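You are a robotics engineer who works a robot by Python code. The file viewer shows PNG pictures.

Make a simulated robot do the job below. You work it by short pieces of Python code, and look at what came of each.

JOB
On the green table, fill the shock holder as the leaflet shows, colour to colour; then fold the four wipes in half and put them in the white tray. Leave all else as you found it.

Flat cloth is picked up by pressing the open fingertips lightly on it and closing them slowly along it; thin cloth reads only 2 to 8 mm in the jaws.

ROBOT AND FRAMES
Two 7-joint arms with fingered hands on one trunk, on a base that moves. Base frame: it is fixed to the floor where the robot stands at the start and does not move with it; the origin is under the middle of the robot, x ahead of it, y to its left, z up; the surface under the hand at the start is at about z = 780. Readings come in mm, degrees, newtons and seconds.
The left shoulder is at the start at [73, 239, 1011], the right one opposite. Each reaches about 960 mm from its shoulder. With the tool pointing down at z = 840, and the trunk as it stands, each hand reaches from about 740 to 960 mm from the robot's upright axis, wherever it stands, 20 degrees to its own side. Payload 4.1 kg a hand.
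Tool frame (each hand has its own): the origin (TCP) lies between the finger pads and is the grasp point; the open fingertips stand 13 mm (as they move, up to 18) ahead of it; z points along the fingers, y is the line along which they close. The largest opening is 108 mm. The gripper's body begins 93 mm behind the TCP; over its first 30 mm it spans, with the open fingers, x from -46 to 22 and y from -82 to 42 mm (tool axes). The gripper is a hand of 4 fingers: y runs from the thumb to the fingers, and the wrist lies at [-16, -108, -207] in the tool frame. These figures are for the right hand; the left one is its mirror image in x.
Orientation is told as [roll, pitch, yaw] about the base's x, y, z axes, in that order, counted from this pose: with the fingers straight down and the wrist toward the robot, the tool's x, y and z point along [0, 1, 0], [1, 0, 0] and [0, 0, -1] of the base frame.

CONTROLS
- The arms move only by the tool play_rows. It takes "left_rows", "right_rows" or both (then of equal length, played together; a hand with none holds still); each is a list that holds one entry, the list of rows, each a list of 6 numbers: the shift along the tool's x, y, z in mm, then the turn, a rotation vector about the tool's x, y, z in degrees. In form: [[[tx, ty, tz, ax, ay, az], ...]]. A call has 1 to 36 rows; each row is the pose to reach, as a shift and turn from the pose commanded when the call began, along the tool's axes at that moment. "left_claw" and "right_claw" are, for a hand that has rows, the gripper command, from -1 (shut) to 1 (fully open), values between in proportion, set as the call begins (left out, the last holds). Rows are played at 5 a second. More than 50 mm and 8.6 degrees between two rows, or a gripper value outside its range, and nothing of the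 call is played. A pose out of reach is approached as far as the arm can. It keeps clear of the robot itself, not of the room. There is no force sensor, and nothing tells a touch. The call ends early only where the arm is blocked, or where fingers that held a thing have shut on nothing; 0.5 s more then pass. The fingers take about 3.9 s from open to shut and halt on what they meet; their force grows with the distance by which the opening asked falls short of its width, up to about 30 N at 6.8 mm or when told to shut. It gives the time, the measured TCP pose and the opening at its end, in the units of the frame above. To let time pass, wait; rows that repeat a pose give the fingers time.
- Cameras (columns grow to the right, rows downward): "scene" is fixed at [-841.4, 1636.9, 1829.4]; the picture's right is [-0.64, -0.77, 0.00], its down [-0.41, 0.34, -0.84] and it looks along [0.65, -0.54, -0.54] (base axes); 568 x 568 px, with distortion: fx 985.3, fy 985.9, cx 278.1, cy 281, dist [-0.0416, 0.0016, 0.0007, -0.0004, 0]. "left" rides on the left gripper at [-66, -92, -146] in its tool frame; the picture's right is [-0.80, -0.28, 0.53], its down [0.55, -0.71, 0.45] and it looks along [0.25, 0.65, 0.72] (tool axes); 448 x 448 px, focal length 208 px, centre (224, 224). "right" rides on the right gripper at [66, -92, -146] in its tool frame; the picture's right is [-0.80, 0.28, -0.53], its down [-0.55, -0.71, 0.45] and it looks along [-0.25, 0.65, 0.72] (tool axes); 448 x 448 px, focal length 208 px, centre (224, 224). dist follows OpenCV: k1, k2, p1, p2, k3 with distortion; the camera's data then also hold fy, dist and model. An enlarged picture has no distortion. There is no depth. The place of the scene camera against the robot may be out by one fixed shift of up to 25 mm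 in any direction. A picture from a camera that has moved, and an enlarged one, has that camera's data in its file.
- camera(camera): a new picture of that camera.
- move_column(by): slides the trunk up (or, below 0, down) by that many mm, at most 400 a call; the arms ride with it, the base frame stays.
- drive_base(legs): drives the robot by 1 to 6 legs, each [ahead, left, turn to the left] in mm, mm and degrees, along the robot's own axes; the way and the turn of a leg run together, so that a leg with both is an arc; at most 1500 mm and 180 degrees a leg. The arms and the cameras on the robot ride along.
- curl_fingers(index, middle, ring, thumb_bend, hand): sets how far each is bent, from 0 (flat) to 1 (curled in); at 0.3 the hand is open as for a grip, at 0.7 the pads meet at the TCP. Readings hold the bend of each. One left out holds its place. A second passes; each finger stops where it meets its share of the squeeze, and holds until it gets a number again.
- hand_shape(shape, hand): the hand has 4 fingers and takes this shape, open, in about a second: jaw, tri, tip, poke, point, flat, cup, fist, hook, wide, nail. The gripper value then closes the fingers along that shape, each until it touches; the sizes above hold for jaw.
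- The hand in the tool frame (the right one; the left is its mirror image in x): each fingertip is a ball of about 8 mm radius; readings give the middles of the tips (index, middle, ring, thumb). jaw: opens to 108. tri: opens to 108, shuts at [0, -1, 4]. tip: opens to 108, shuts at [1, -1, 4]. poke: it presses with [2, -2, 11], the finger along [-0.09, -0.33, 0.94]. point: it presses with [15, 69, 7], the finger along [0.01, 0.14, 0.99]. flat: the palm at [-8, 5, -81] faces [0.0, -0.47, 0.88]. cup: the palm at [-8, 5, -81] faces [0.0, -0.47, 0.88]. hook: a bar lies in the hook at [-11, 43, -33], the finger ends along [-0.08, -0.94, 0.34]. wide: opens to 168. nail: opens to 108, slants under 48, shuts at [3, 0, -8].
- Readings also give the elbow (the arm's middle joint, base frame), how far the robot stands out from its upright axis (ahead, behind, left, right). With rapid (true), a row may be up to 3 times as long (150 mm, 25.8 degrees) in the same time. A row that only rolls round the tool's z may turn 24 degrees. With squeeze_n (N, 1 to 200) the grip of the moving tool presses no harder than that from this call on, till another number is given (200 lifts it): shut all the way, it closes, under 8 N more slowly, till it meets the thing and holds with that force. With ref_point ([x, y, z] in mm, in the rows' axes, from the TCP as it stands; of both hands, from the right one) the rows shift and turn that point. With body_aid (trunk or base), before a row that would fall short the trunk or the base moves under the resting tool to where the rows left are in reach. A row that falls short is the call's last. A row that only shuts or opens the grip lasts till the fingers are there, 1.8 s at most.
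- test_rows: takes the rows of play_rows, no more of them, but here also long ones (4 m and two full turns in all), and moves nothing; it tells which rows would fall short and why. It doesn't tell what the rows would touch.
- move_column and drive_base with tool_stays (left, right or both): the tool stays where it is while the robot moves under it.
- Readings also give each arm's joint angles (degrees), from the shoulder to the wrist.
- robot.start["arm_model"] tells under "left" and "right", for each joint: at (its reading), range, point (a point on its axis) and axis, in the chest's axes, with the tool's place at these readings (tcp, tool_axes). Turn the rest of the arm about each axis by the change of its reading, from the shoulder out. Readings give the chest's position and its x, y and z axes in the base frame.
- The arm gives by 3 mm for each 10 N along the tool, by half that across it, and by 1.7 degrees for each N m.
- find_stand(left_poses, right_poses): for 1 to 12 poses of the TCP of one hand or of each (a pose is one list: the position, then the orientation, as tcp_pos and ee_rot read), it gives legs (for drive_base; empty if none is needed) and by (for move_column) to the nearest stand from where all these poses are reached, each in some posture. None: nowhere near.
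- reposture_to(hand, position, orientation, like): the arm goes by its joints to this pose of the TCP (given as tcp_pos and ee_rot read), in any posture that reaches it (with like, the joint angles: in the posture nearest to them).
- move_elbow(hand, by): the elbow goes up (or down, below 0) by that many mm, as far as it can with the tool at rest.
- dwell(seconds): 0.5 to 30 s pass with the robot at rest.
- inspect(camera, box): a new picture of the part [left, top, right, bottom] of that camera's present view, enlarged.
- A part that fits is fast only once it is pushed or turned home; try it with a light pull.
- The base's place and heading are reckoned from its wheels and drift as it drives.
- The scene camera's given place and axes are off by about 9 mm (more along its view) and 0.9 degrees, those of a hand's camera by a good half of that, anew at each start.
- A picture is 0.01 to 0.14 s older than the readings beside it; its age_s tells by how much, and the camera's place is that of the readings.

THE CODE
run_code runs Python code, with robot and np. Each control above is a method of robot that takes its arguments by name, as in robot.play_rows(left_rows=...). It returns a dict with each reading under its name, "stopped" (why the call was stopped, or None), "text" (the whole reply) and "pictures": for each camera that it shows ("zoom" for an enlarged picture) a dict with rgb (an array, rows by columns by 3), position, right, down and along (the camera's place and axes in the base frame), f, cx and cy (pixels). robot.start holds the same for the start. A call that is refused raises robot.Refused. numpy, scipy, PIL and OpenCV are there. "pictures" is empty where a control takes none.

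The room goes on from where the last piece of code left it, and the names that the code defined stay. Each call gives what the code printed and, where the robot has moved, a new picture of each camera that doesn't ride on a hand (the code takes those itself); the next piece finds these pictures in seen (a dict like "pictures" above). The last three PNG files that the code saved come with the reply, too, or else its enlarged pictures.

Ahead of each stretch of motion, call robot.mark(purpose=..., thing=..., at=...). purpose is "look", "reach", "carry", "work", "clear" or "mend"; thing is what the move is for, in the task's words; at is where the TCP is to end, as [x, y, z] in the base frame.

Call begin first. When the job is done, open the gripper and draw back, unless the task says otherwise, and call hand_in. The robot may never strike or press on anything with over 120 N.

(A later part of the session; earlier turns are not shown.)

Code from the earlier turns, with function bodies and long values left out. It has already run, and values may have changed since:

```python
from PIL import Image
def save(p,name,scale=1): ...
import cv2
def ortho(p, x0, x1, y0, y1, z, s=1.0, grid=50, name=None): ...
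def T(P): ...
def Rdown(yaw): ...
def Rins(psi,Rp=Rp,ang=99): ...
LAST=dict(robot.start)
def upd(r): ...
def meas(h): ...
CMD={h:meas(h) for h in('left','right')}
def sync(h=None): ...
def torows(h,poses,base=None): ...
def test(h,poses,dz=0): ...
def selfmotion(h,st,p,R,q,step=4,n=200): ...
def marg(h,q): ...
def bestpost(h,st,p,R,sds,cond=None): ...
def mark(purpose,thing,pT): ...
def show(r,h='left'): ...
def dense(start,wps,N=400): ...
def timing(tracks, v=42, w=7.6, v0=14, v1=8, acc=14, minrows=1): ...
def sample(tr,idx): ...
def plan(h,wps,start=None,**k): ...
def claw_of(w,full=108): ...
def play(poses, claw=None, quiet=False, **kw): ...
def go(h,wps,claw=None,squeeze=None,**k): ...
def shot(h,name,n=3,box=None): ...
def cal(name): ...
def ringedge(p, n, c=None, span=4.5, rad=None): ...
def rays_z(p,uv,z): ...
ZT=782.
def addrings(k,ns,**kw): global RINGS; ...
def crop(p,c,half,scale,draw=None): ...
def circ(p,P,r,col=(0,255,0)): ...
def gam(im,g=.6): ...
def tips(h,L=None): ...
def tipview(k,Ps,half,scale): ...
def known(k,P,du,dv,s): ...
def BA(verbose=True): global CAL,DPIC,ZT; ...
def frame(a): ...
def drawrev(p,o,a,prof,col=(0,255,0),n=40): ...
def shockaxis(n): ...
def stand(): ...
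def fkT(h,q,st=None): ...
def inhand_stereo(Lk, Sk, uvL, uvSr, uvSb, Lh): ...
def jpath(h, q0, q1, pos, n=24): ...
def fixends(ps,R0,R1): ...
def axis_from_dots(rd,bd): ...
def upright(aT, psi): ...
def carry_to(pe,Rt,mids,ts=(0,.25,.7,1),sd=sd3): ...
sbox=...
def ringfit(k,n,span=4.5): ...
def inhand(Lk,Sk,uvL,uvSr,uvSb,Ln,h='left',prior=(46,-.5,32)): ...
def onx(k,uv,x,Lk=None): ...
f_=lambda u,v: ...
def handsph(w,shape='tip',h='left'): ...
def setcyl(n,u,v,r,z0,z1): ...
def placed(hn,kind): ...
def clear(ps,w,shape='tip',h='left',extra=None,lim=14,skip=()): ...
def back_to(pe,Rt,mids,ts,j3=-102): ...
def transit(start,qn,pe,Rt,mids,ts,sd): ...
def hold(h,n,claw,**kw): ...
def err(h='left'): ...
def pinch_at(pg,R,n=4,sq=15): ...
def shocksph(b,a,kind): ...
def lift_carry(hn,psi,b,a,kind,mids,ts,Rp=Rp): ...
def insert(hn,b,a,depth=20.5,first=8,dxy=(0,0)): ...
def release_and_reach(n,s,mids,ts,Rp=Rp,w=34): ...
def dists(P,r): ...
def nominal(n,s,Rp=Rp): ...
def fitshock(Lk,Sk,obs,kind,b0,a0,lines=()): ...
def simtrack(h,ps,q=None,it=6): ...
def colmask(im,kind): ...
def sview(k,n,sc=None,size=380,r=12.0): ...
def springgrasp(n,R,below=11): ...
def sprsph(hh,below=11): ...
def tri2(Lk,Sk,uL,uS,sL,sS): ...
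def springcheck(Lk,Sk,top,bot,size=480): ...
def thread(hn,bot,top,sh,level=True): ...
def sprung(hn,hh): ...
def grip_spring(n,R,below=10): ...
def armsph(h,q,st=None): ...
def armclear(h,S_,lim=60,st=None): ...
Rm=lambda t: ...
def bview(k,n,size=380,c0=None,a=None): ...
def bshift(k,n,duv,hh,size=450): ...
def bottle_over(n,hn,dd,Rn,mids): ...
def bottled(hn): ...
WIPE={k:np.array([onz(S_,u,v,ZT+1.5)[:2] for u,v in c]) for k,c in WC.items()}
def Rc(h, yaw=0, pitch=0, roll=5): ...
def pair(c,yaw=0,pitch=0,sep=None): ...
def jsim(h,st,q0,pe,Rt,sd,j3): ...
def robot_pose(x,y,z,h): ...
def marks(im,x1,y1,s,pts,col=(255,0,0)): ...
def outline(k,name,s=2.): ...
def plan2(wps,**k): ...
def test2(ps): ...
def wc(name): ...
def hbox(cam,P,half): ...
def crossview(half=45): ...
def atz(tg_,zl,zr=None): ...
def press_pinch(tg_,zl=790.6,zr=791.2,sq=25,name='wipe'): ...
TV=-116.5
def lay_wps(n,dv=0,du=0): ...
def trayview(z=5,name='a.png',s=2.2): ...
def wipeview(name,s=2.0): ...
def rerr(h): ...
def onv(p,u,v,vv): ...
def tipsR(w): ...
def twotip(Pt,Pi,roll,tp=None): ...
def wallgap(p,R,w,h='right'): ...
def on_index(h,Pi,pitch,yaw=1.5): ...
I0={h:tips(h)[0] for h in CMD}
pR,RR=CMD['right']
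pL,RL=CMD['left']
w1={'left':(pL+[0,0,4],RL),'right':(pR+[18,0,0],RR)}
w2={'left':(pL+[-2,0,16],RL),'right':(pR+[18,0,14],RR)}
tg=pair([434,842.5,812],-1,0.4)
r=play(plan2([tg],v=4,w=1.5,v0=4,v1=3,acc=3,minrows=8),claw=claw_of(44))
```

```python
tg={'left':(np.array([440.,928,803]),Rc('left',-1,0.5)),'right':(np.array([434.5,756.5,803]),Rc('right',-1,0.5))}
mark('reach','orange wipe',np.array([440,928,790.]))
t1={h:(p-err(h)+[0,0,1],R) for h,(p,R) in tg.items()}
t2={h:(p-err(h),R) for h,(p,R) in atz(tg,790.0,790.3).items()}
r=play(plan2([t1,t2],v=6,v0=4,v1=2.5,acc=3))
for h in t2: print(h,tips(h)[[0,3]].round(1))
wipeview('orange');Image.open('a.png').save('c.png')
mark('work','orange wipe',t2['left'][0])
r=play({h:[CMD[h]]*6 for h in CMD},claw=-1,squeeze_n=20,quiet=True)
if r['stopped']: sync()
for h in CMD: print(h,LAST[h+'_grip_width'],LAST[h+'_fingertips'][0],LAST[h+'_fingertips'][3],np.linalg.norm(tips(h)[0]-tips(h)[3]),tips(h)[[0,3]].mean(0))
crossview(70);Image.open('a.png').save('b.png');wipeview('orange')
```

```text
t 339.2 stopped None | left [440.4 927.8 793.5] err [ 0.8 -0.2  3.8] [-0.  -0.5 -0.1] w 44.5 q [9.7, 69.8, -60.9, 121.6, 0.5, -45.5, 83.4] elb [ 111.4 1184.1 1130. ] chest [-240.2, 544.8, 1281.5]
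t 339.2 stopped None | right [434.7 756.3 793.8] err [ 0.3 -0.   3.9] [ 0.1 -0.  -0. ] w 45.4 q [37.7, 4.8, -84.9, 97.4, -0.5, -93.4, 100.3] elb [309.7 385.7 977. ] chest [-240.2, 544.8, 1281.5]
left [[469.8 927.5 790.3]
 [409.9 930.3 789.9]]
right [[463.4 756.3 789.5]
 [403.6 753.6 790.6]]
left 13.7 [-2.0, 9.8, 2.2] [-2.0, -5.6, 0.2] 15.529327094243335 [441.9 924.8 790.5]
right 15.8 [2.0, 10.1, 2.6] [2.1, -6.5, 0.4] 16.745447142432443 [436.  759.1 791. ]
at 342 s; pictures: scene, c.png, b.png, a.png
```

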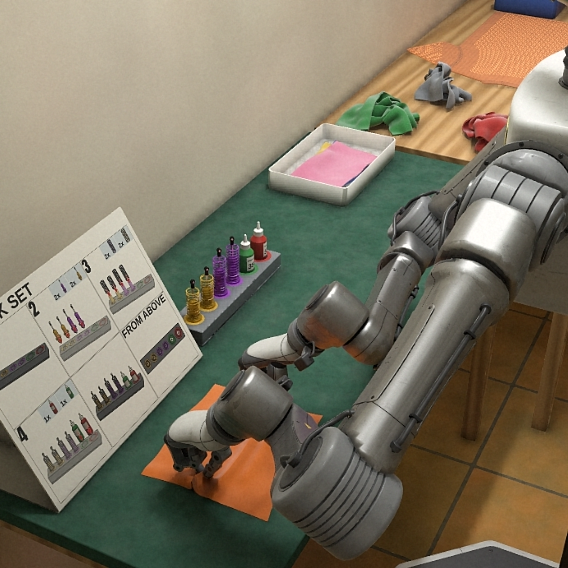

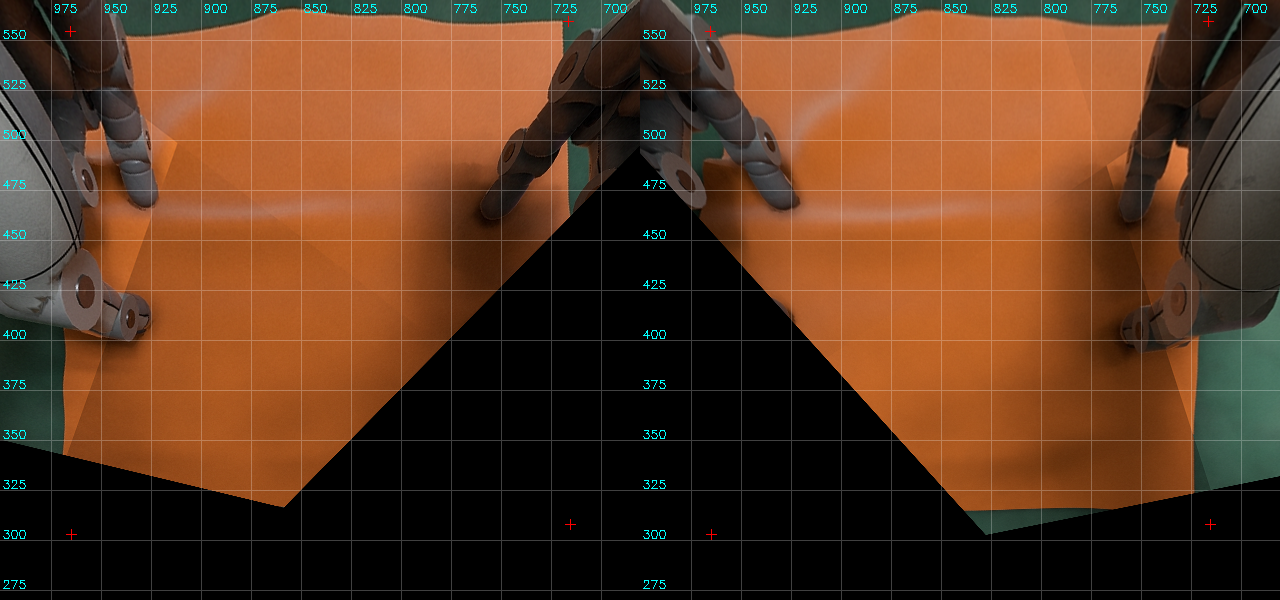

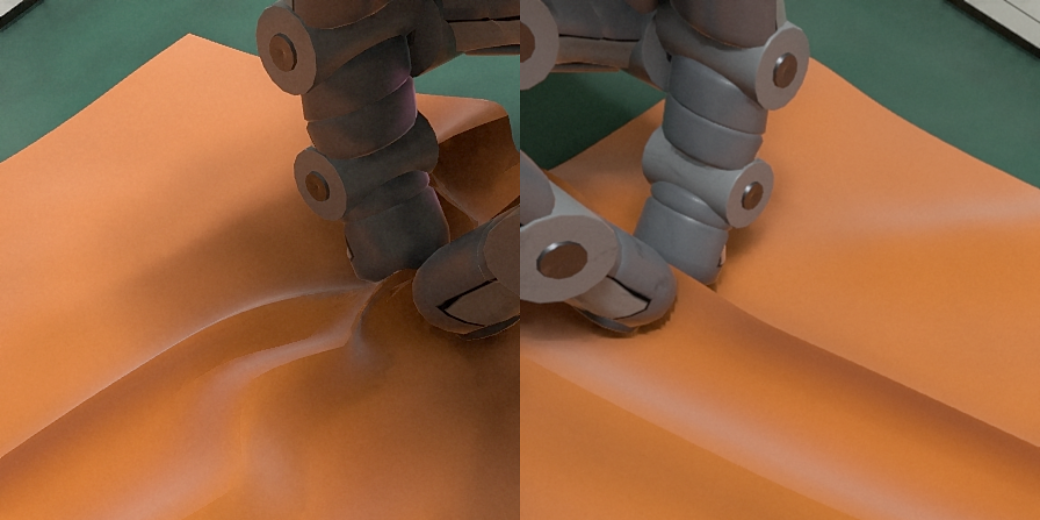

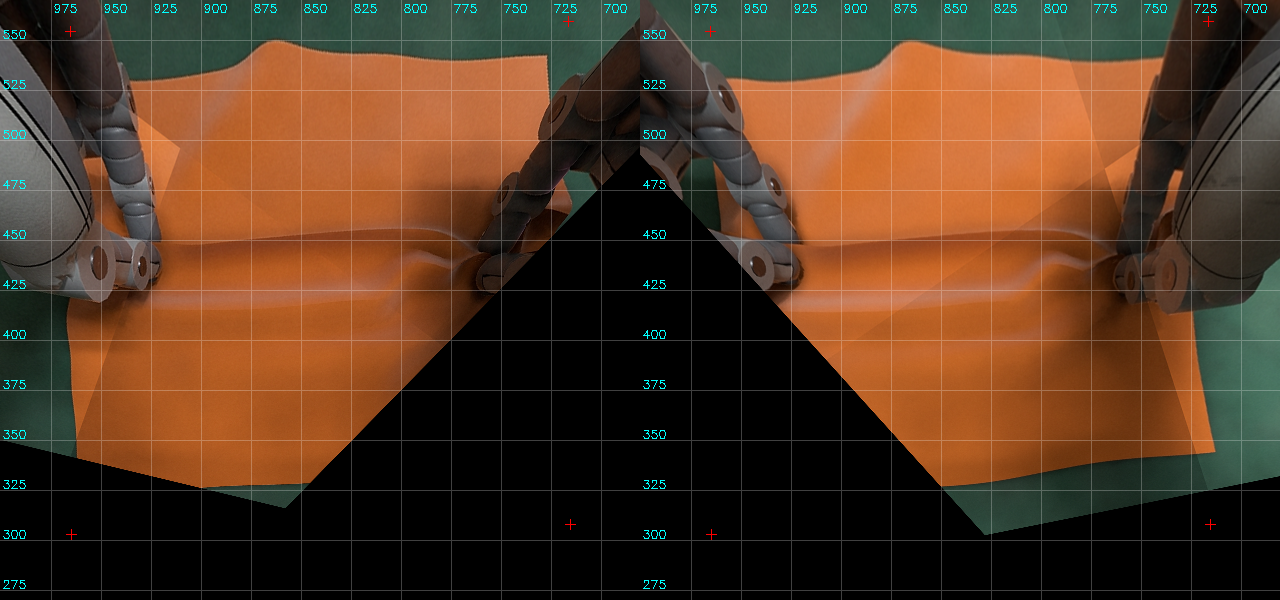

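```python
mark('mend','orange wipe',np.array([431,927,790.]))
pL,RL=CMD['left'];RL2=Rc('left',-1,-0.1)
r=play({'left':[(pL+[0,0,7],RL)]},quiet=True)
if r['stopped']: sync('left')
rows=[(pL+[-9*k/5,-1*k/5,8],RL2) for k in range(1,6)]
r=play({'left':rows},claw=claw_of(28))
if r['stopped']: sync('left')
print(tips('left')[[0,3]].round(1),LAST['left_fingertips'])
crossview(70);Image.open('a.png').save('b.png');wipeview('orange')
save(shot('scene','S',1,sbox([430,930,790],48)),'c.png',2)
```

```text
t 344.8 stopped None | left [430.6 927.3 797.8] err [-0.   0.2  0.1] [ 0.1  0.2 -0.1] w 29.5 q [8.3, 70.6, -60.5, 123.6, -0.6, -46.6, 83.9] elb [ 104.6 1186.  1133. ] chest [-239.6, 546.4, 1281.2]
[[452.6 926.6 793.8]
 [408.1 929.1 794.7]] [[0.1, 22.0, 4.0], [9.1, -4.6, -51.2], [26.5, -8.5, -60.4], [1.7, -22.5, 3.0]]
at 345 s; pictures: scene, b.png, a.png, c.png
```

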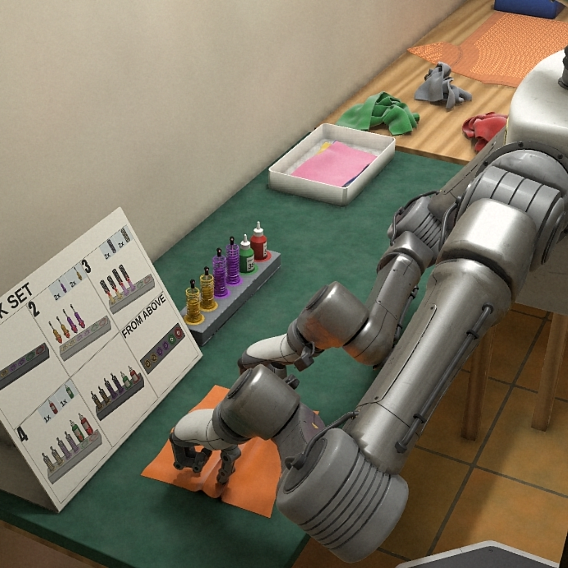

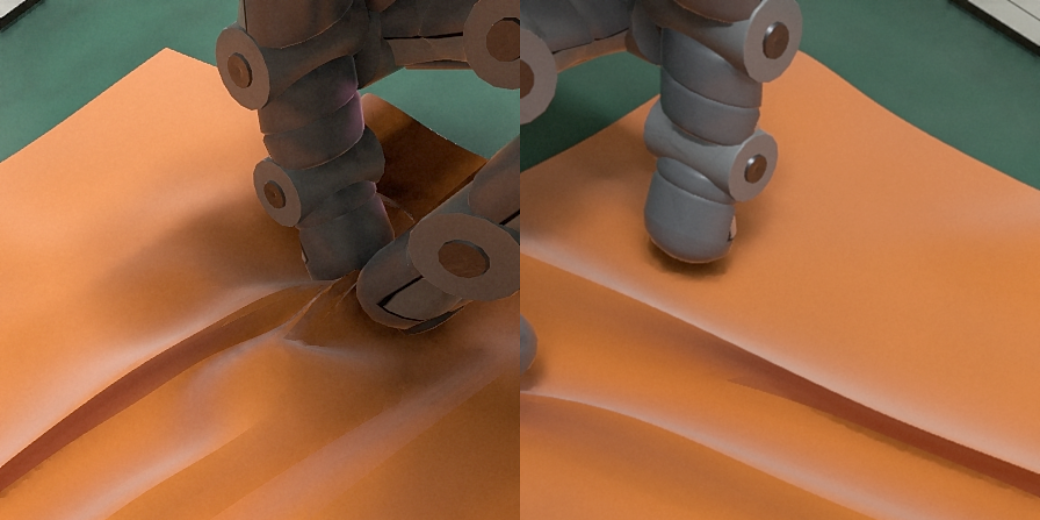

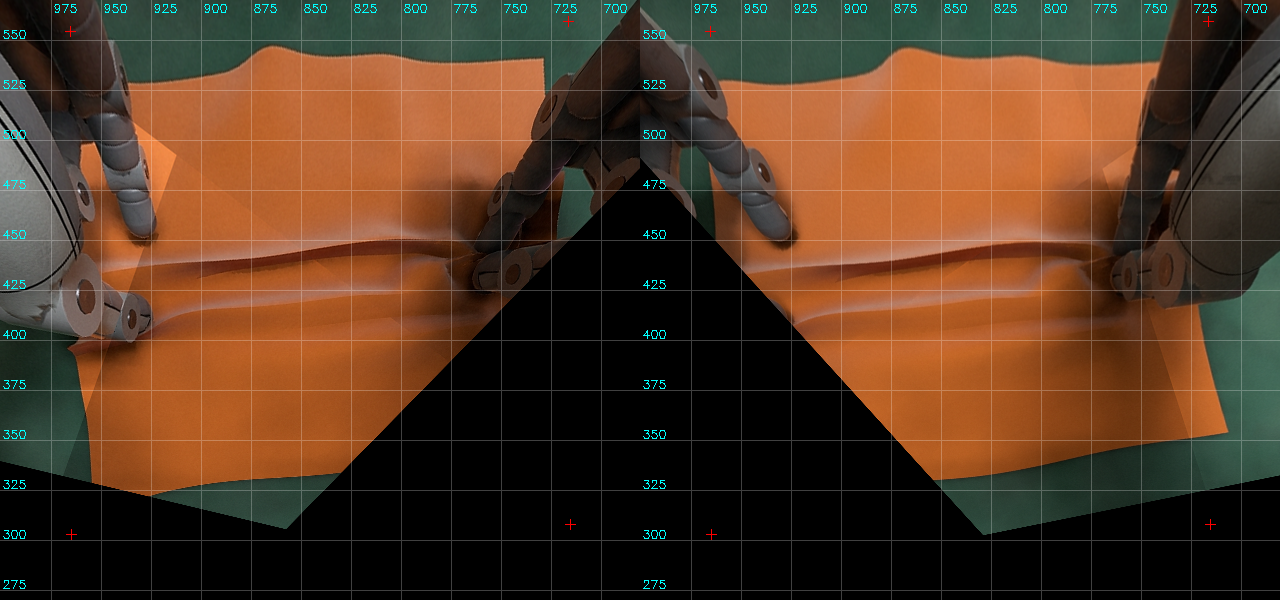

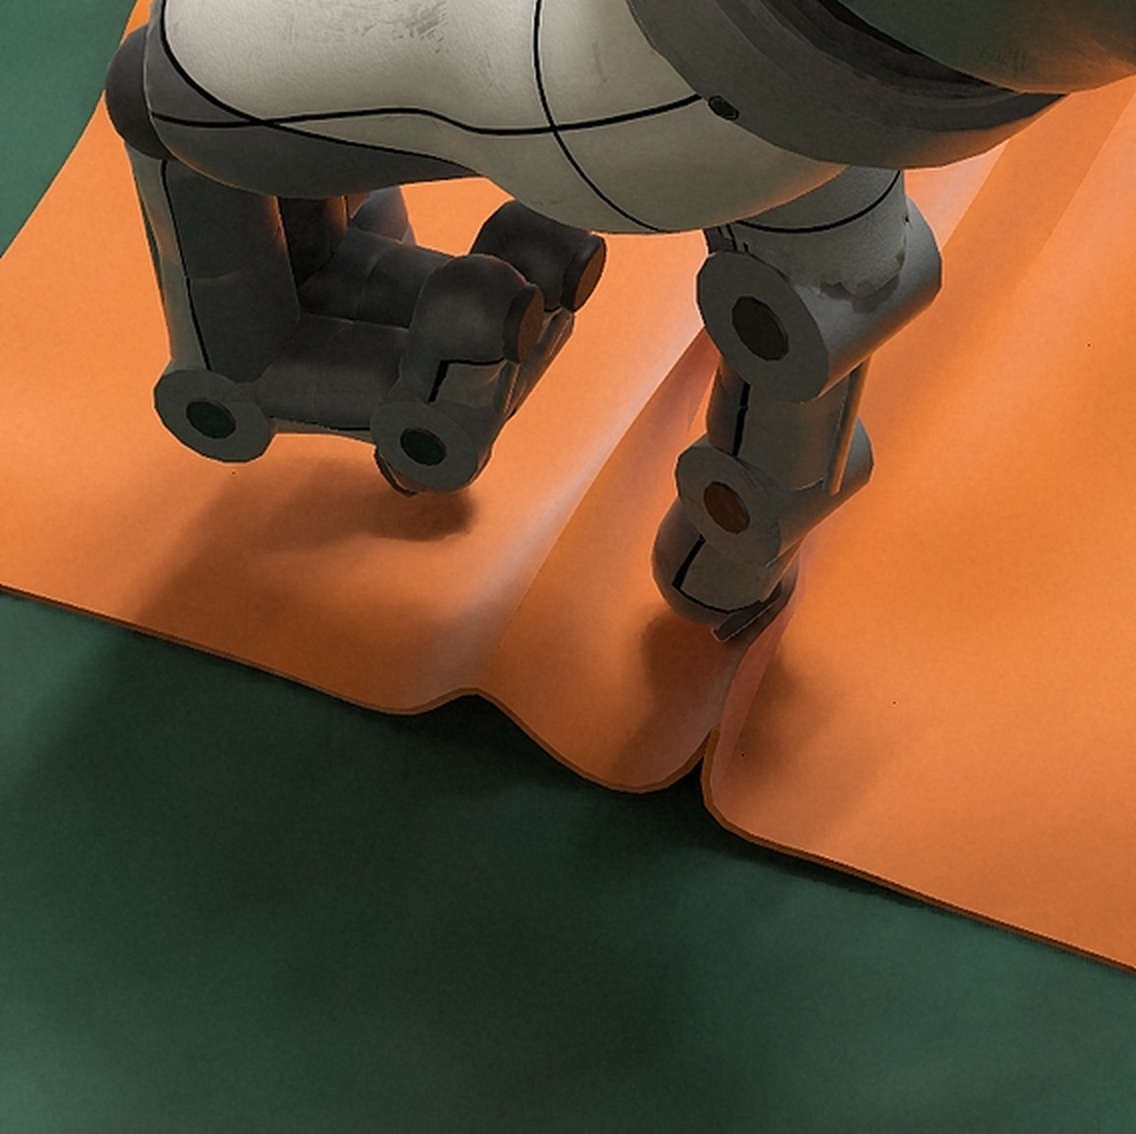

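```python
print(LAST['right_fingertips'],LAST['right_grip_width'],tips('right')[[0,3]],err('right'))
I=tips('left')[0]
wp=[on_index('left',[I[0]+2,I[1],793],9,-1),on_index('left',[I[0]+3,I[1],788.2],9,-1),on_index('left',[I[0]+12,I[1],788.2],9,-1),on_index('left',[I[0]+46,I[1],788.2],9,-1)]
r=go('left',wp,v=7,w=4,v0=4,v1=4,acc=3)
if r['stopped']: sync('left')
p,R=CMD['left']
r=go('left',[(p+[1,0,14],R),(np.array([455,927.5,816.]),Rc('left',-1,3)),(np.array([436,927.5,810.]),Rc('left',-1,0.4))],v=9,w=3,v0=5,v1=4,acc=3,claw=claw_of(44))
if r['stopped']: sync('left')
print(tips('left')[[0,3]].round(1),LAST['left_fingertips'])
print(LAST['right_fingertips'],LAST['right_grip_width'],tips('right')[[0,3]],err('right'))
crossview(70);Image.open('a.png').save('b.png');wipeview('orange')
p=shot('scene','S',2,sbox([430,880,790],130))
Image.fromarray(ortho(cal('S'),280,600,690,1010,ZT+1.5,2,25)).save('c.png')
```

```text
[[2.1, 9.6, 1.9], [-9.4, -1.7, -64.0], [-26.9, -4.3, -70.5], [2.0, -5.7, 0.9]] 11.2 [[444.1 760.  790.4]
 [428.8 760.1 791.5]] [0.  1.6 2.3]
t 347.3 stopped None | left [476.7 926.6 797.2] err [-0.8 -0.6  1.6] [-0.1  0.1 -0.1] w 24.4 q [23.4, 69.4, -66.3, 119.1, 22.1, -49.5, 75.0] elb [ 172.7 1177.2 1147. ] chest [-239.9, 545.8, 1281.3]
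t 349.4 stopped None | left [436.1 927.4 809.8] err [ 0.1 -0.1 -0.2] [-0.2  0.   0.1] w 44.3 q [10.6, 72.1, -61.5, 124.8, 1.5, -47.0, 84.5] elb [ 112.9 1190.  1145. ] chest [-239.6, 546.4, 1281.5]
[[465.9 926.4 804.6]
 [405.4 930.4 807.1]] [[-0.1, 29.9, 5.0], [9.1, -4.6, -51.2], [26.5, -8.5, -60.4], [2.8, -30.7, 2.7]]
[[2.1, 9.6, 1.9], [-9.4, -1.7, -64.0], [-26.9, -4.3, -70.5], [2.0, -5.7, 0.9]] 11.3 [[444.  759.8 790.4]
 [428.7 759.9 791.5]] [-0.   1.4  2.3]
at 349 s; pictures: scene, b.png, a.png, c.png
```

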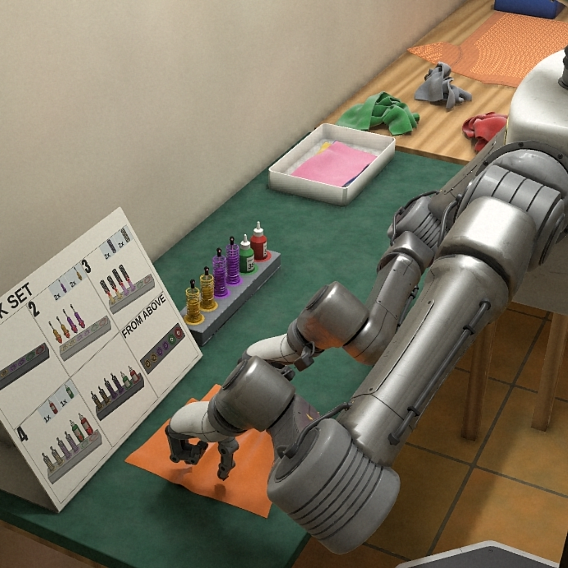

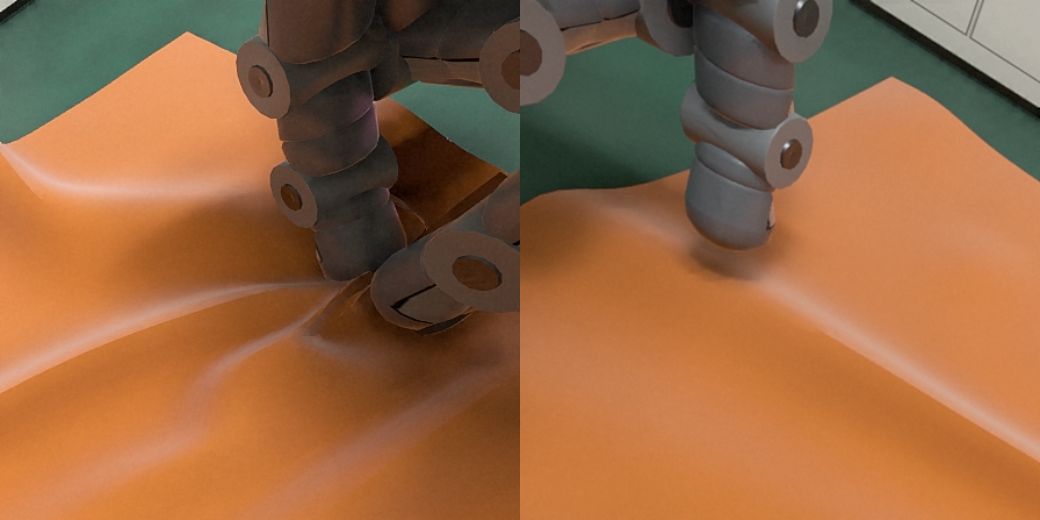

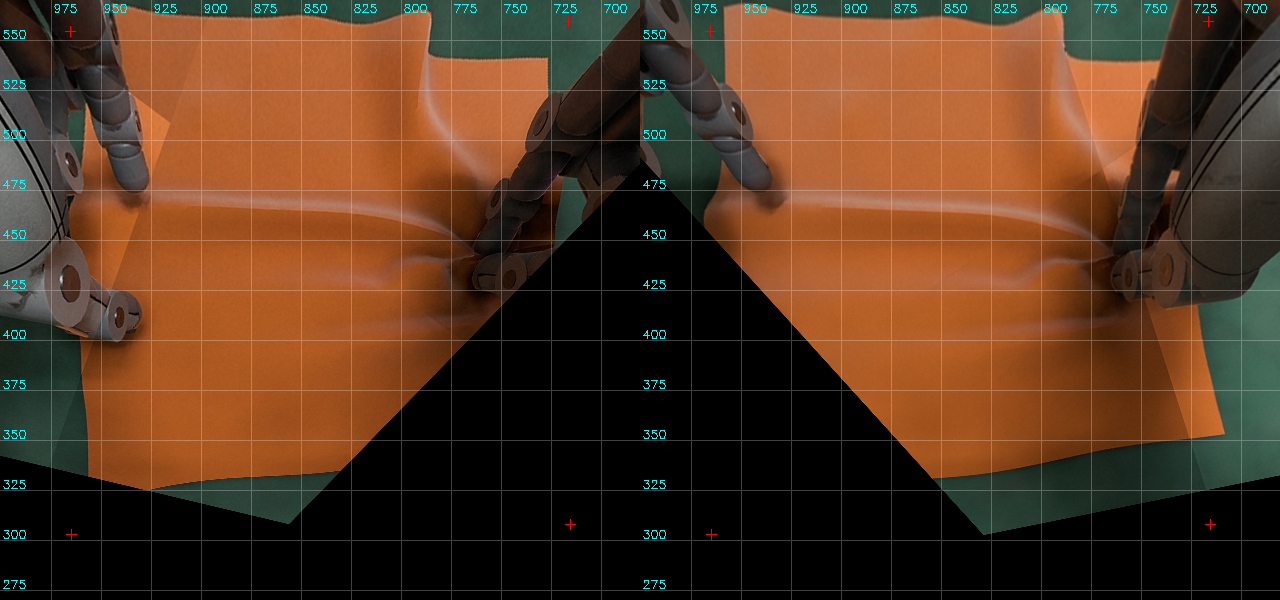

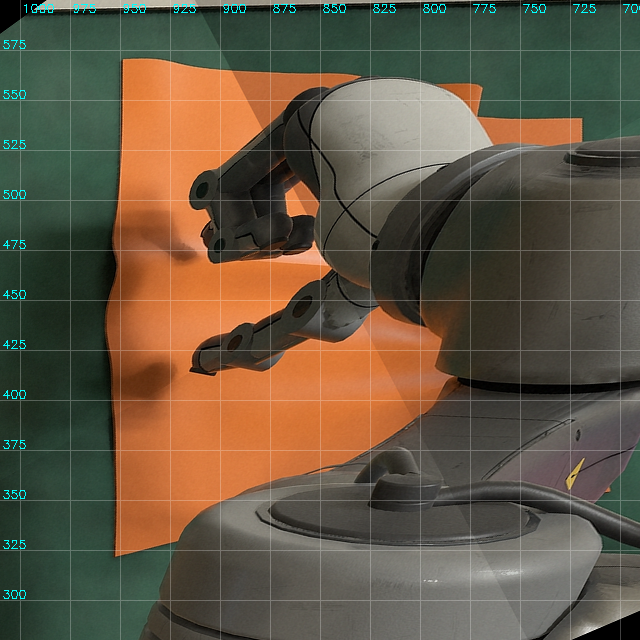

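```python
P=np.array([440,755,792.])
a=shot('left','tmpL',1,hbox('left',P,37));b=shot('right','tmpR',1,hbox('right',P+[5,-8,0],45))
Image.fromarray(np.hstack([cv2.resize(gam(x['rgb'],.6),(850,850),interpolation=cv2.INTER_CUBIC) for x in(a,b)])).save('a.png')
```

```text
at 349 s; pictures: a.png
```

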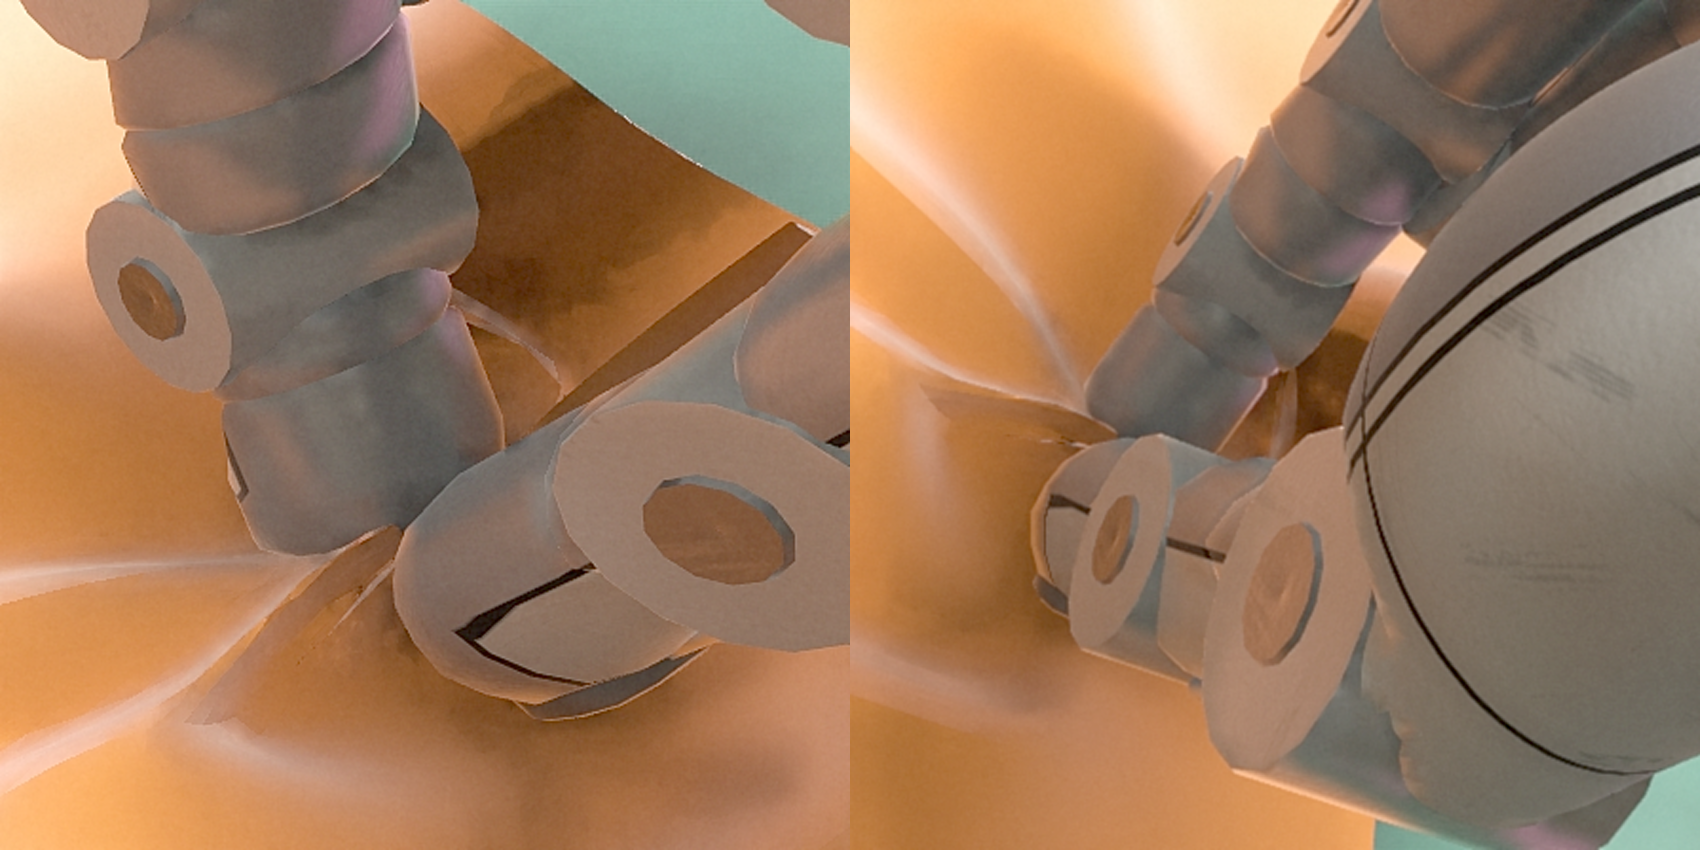

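```python
mark('work','orange wipe',np.array([436,756,824.]))
p,R=CMD['right']
r=go('right',[(np.array([436.,756,824]),R)],v=8,v0=4,v1=4,acc=3)
if r['stopped']: sync('right')
print(LAST['right_fingertips'],LAST['right_grip_width'],tips('right')[[0,3]])
crossview(80);Image.open('a.png').save('b.png');wipeview('orange')
```

```text
t 350.9 stopped None | right [435.5 756.  824.2] err [-0.5  0.   0.2] [ 0.1  0.1 -0. ] w 11.3 q [38.4, 4.7, -82.6, 101.6, 0.4, -97.7, 98.3] elb [314.5 386.9 981. ] chest [-239.1, 546.5, 1281.5]
[[1.9, 9.0, 2.6], [-9.4, -1.7, -64.0], [-26.9, -4.3, -70.5], [2.0, -5.7, 0.9]] 11.3 [[444.5 758.  821.7]
 [429.8 758.2 823.5]]
at 351 s; pictures: scene, b.png, a.png
```

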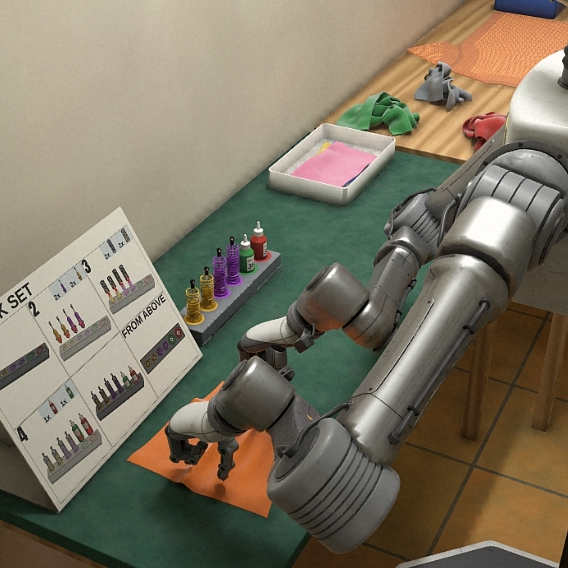

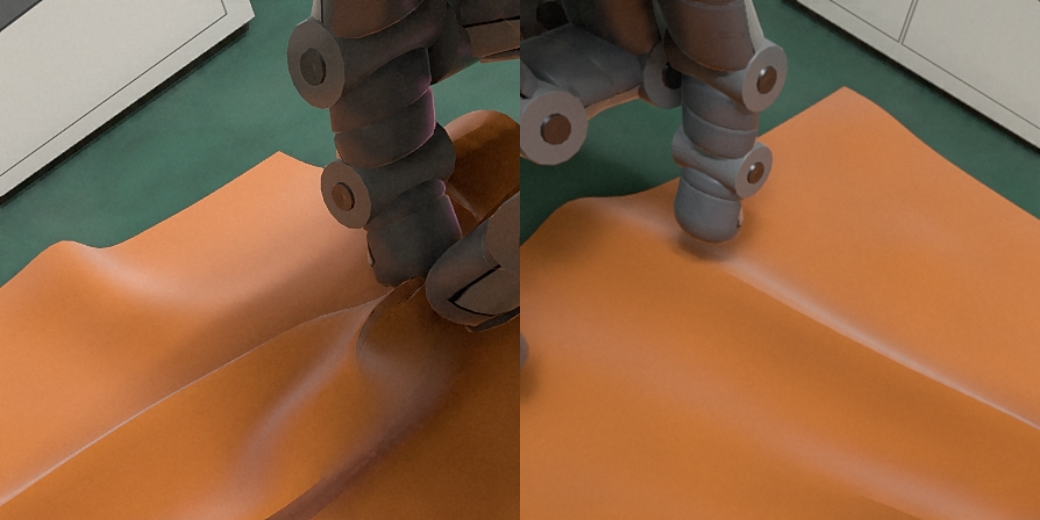

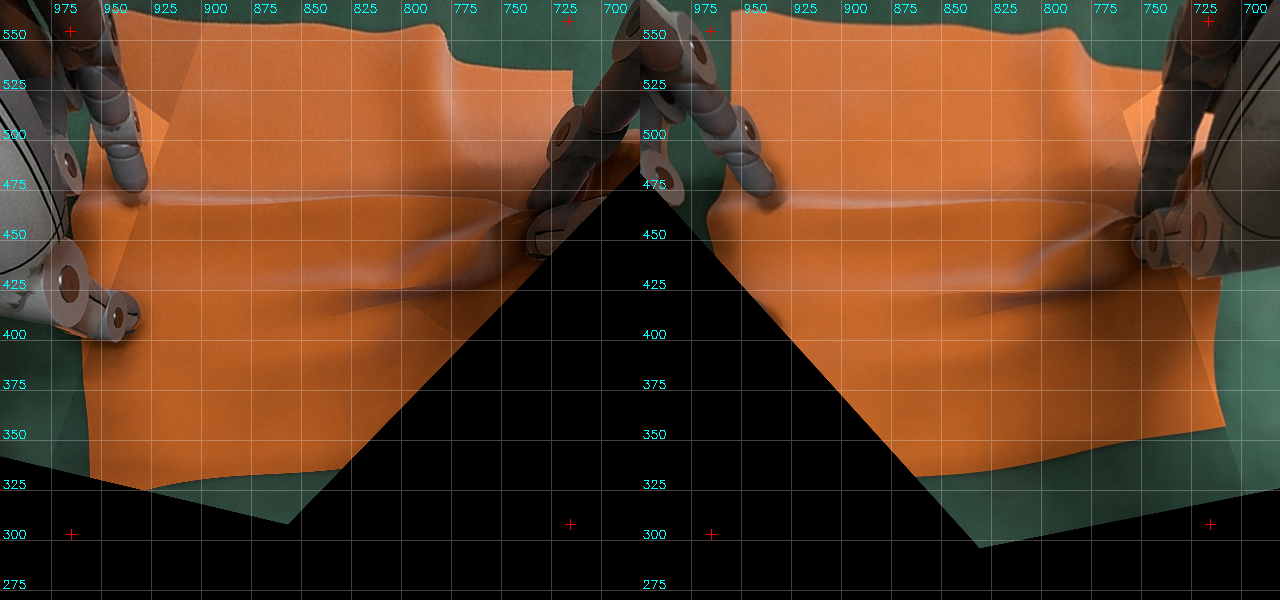

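```python
RL=Rc('left',-1,0.45);e=err('left')
mark('reach','orange wipe',np.array([436,921.5,790.]))
r=go('left',[(np.array([436,922,803.])-e,RL),(np.array([436,921.5,790.2])-e,RL)],v=6,v0=4,v1=2.5,acc=3)
print(tips('left')[[0,3]].round(1))
mark('work','orange wipe',np.array([436,921.5,790.]))
r=hold('left',6,-1,squeeze_n=20)
if r['stopped']: sync('left')
h='left';print(h,LAST[h+'_grip_width'],LAST[h+'_fingertips'][0],LAST[h+'_fingertips'][3],np.linalg.norm(tips(h)[0]-tips(h)[3]),tips(h)[[0,3]].mean(0))
crossview(70);Image.open('a.png').save('b.png');wipeview('orange')
save(shot('scene','S',1,sbox([430,930,790],48)),'c.png',2)
```

```text
t 352.4 stopped None | left [437.  920.9 793.8] err [ 0.8 -0.2  3.4] [-0.3 -0.3  0. ] w 44.8 q [9.9, 69.5, -61.6, 122.4, -0.2, -46.6, 84.2] elb [ 112.9 1182.4 1128. ] chest [-239.8, 545.5, 1281.7]
[[466.1 920.3 790.1]
 [406.3 924.  790.9]]
t 354.7 stopped None | left [436.4 920.7 793. ] err [ 0.2 -0.4  2.6] [-0.3 -0.1  0. ] w 11.9 q [9.9, 69.5, -61.7, 122.5, -0.1, -46.7, 84.2] elb [ 112.  1182.8 1128. ] chest [-239.4, 545.7, 1281.5]
left 11.9 [-2.0, 7.9, 1.7] [-1.1, -9.1, 0.8] 17.04758047348657 [435.7 919.1 791.9]
at 355 s; pictures: scene, b.png, a.png, c.png
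```

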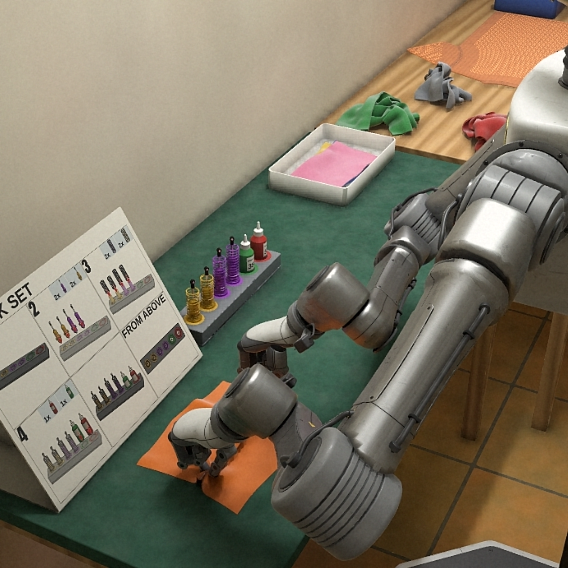

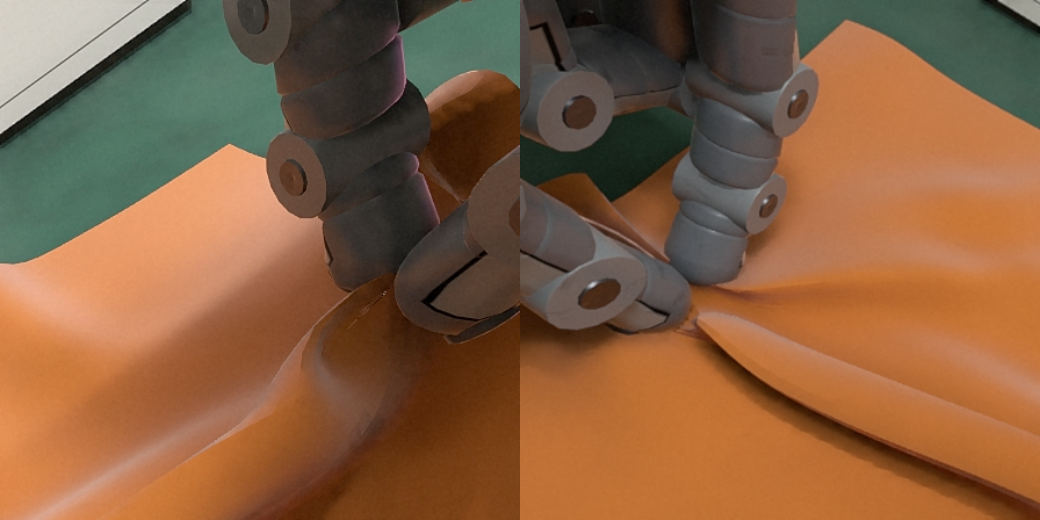

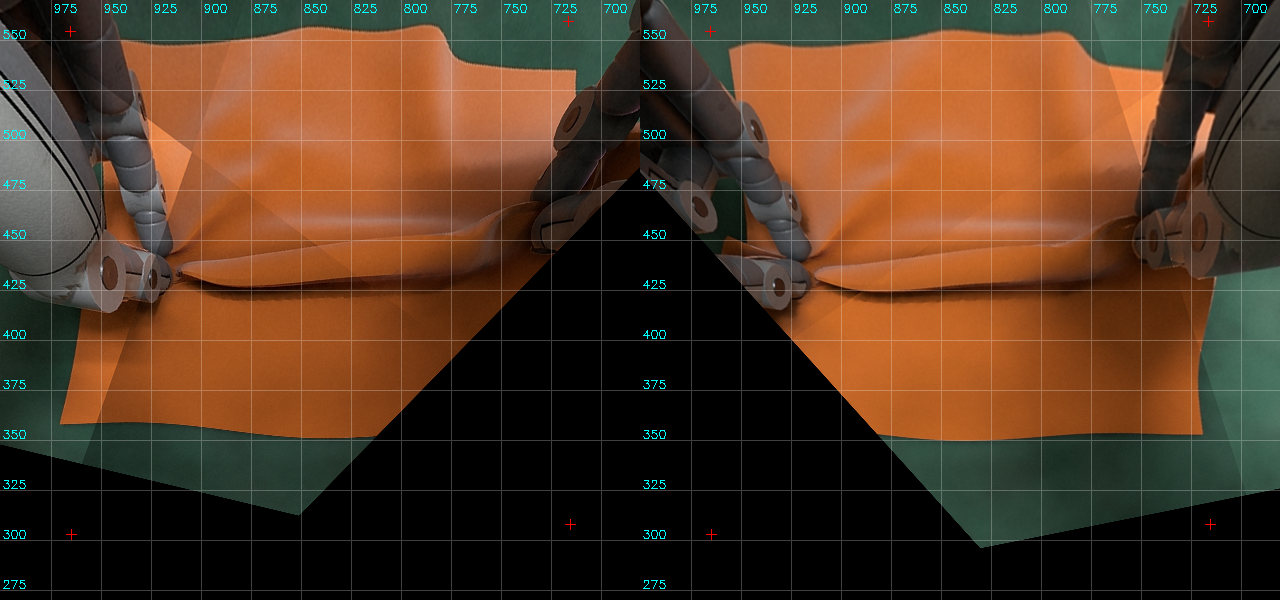

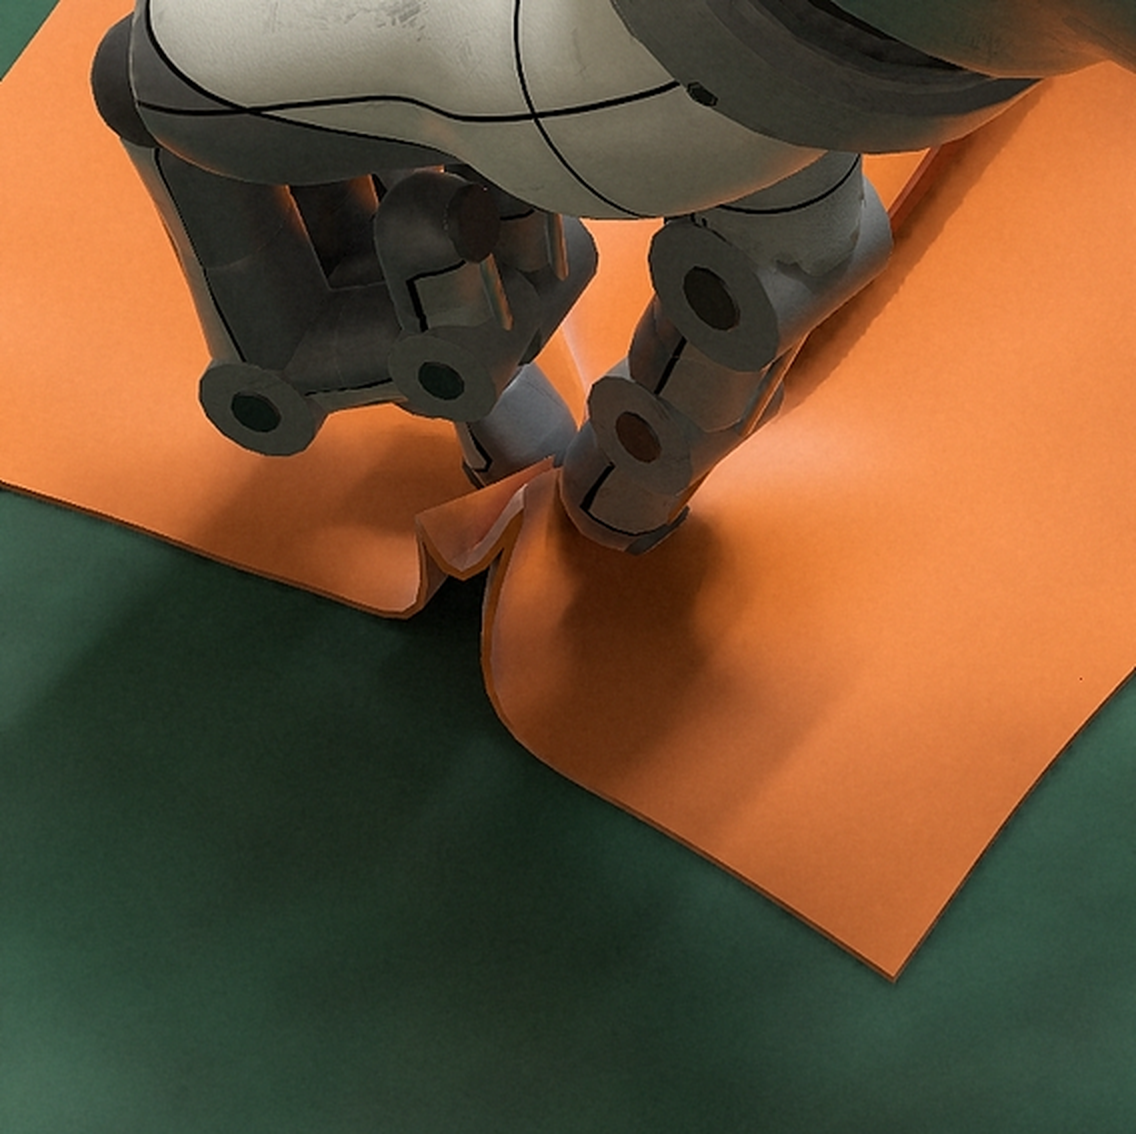

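```python
c=np.array([436.2,838.5]);s=85.3
wp=[{'left':(np.array([436.2,921.5,826]),Rc('left',-0.5,0.5)),'right':(np.array([436,755.5,842]),Rc('right',-0.5,0.5))},pair([c[0]+6,c[1],885],0,5,s),pair([c[0]+38,c[1]-14,928],0,9,s)]
ps=plan2(wp,v=20,v0=5,v1=8,acc=5)
print(len(ps['left']));print(test2(ps)[:60])
mark('work','orange wipe',wp[-1]['left'][0])
r=play(ps)
for h in CMD: print(h,tips(h)[[0,3]],np.linalg.norm(tips(h)[0]-tips(h)[3]))
p=shot('scene','S',2,sbox([470,850,870],90))
save(p,'a.png',1)
```

```text
10
every row is in reach
left fingertips at the last pose, as n
t 357.2 stopped None | left [474.2 909.5 928.2] err [-0.  -0.3  0.2] [-0.   0.2  0.1] w 8.6 q [32.0, 79.4, -61.5, 136.2, 35.2, -60.8, 77.6] elb [ 181.1 1196.5 1224. ] chest [-237.7, 546.6, 1281.1]
t 357.2 stopped None | right [474.  738.9 928.1] err [-0.2 -0.3  0.1] [-0.1 -0.2 -0.1] w 11.3 q [53.3, 10.4, -73.2, 111.9, 25.5, -104.7, 99.4] elb [ 394.1  374.3 1060. ] chest [-237.7, 546.6, 1281.1]
left [[479.7 906.9 923.5]
 [465.5 908.3 927.6]] 14.870776711389338
right [[482.6 741.  924.3]
 [468.3 741.  928.3]] 14.79831071440249
at 358 s; pictures: scene, a.png
```

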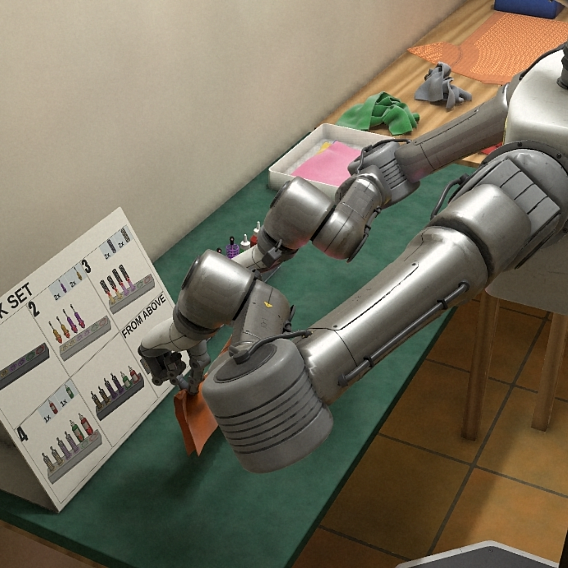

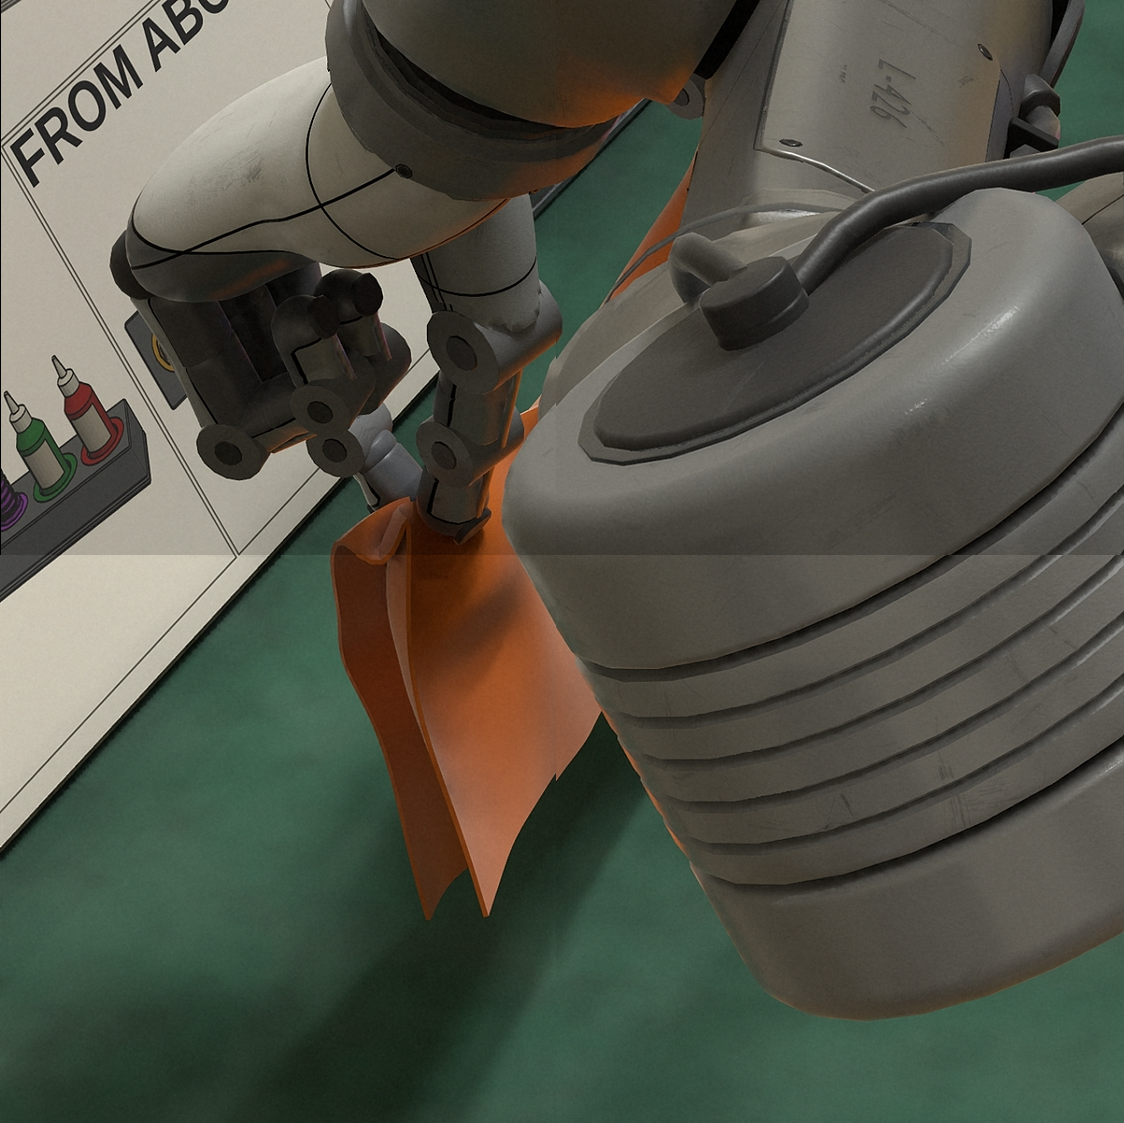

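```python
mark('carry','orange wipe',np.array([742,TV+90,817]))
r=upd(robot.drive_base(legs=[[-3,-588,-1]]));print(r['stopped'],r['robot x, y, heading'],T([*r['robot x, y, heading'][:2],0]));sync()
for h in CMD: show(r,h);print(np.linalg.norm(tips(h)[0]-tips(h)[3]))
shot('left','Lt',3);shot('right','Rt',3)
Image.fromarray(np.hstack([ortho(cal('Lt'),570,860,-150,80,831,2,25),ortho(cal('Rt'),570,860,280,500,ZT+30,2,25)])).save('a.png')
save(shot('scene','S',2,sbox([470,250,870],70)),'b.png',1)
```

```text
None [-3.6, -0.1, 24.3] [-3.3  1.3  0. ]
t 361.9 stopped None | left [481.2 311.6 928. ] err [0. 0. 0.] [0. 0. 0.] w 8.6 q [32.0, 79.4, -61.5, 136.2, 35.1, -60.7, 77.6] elb [ 192.   602.3 1224. ] chest [0.0, 4.5, 1281.2]
14.87077671138934
t 361.9 stopped None | right [479.1 141.5 927.8] err [0. 0. 0.] [0. 0. 0.] w 11.2 q [53.2, 10.4, -73.0, 111.8, 25.6, -104.4, 99.3] elb [ 394.8 -223.2 1059. ] chest [0.0, 4.5, 1281.2]
14.798310714402497
at 362 s; pictures: scene, a.png, b.png
```

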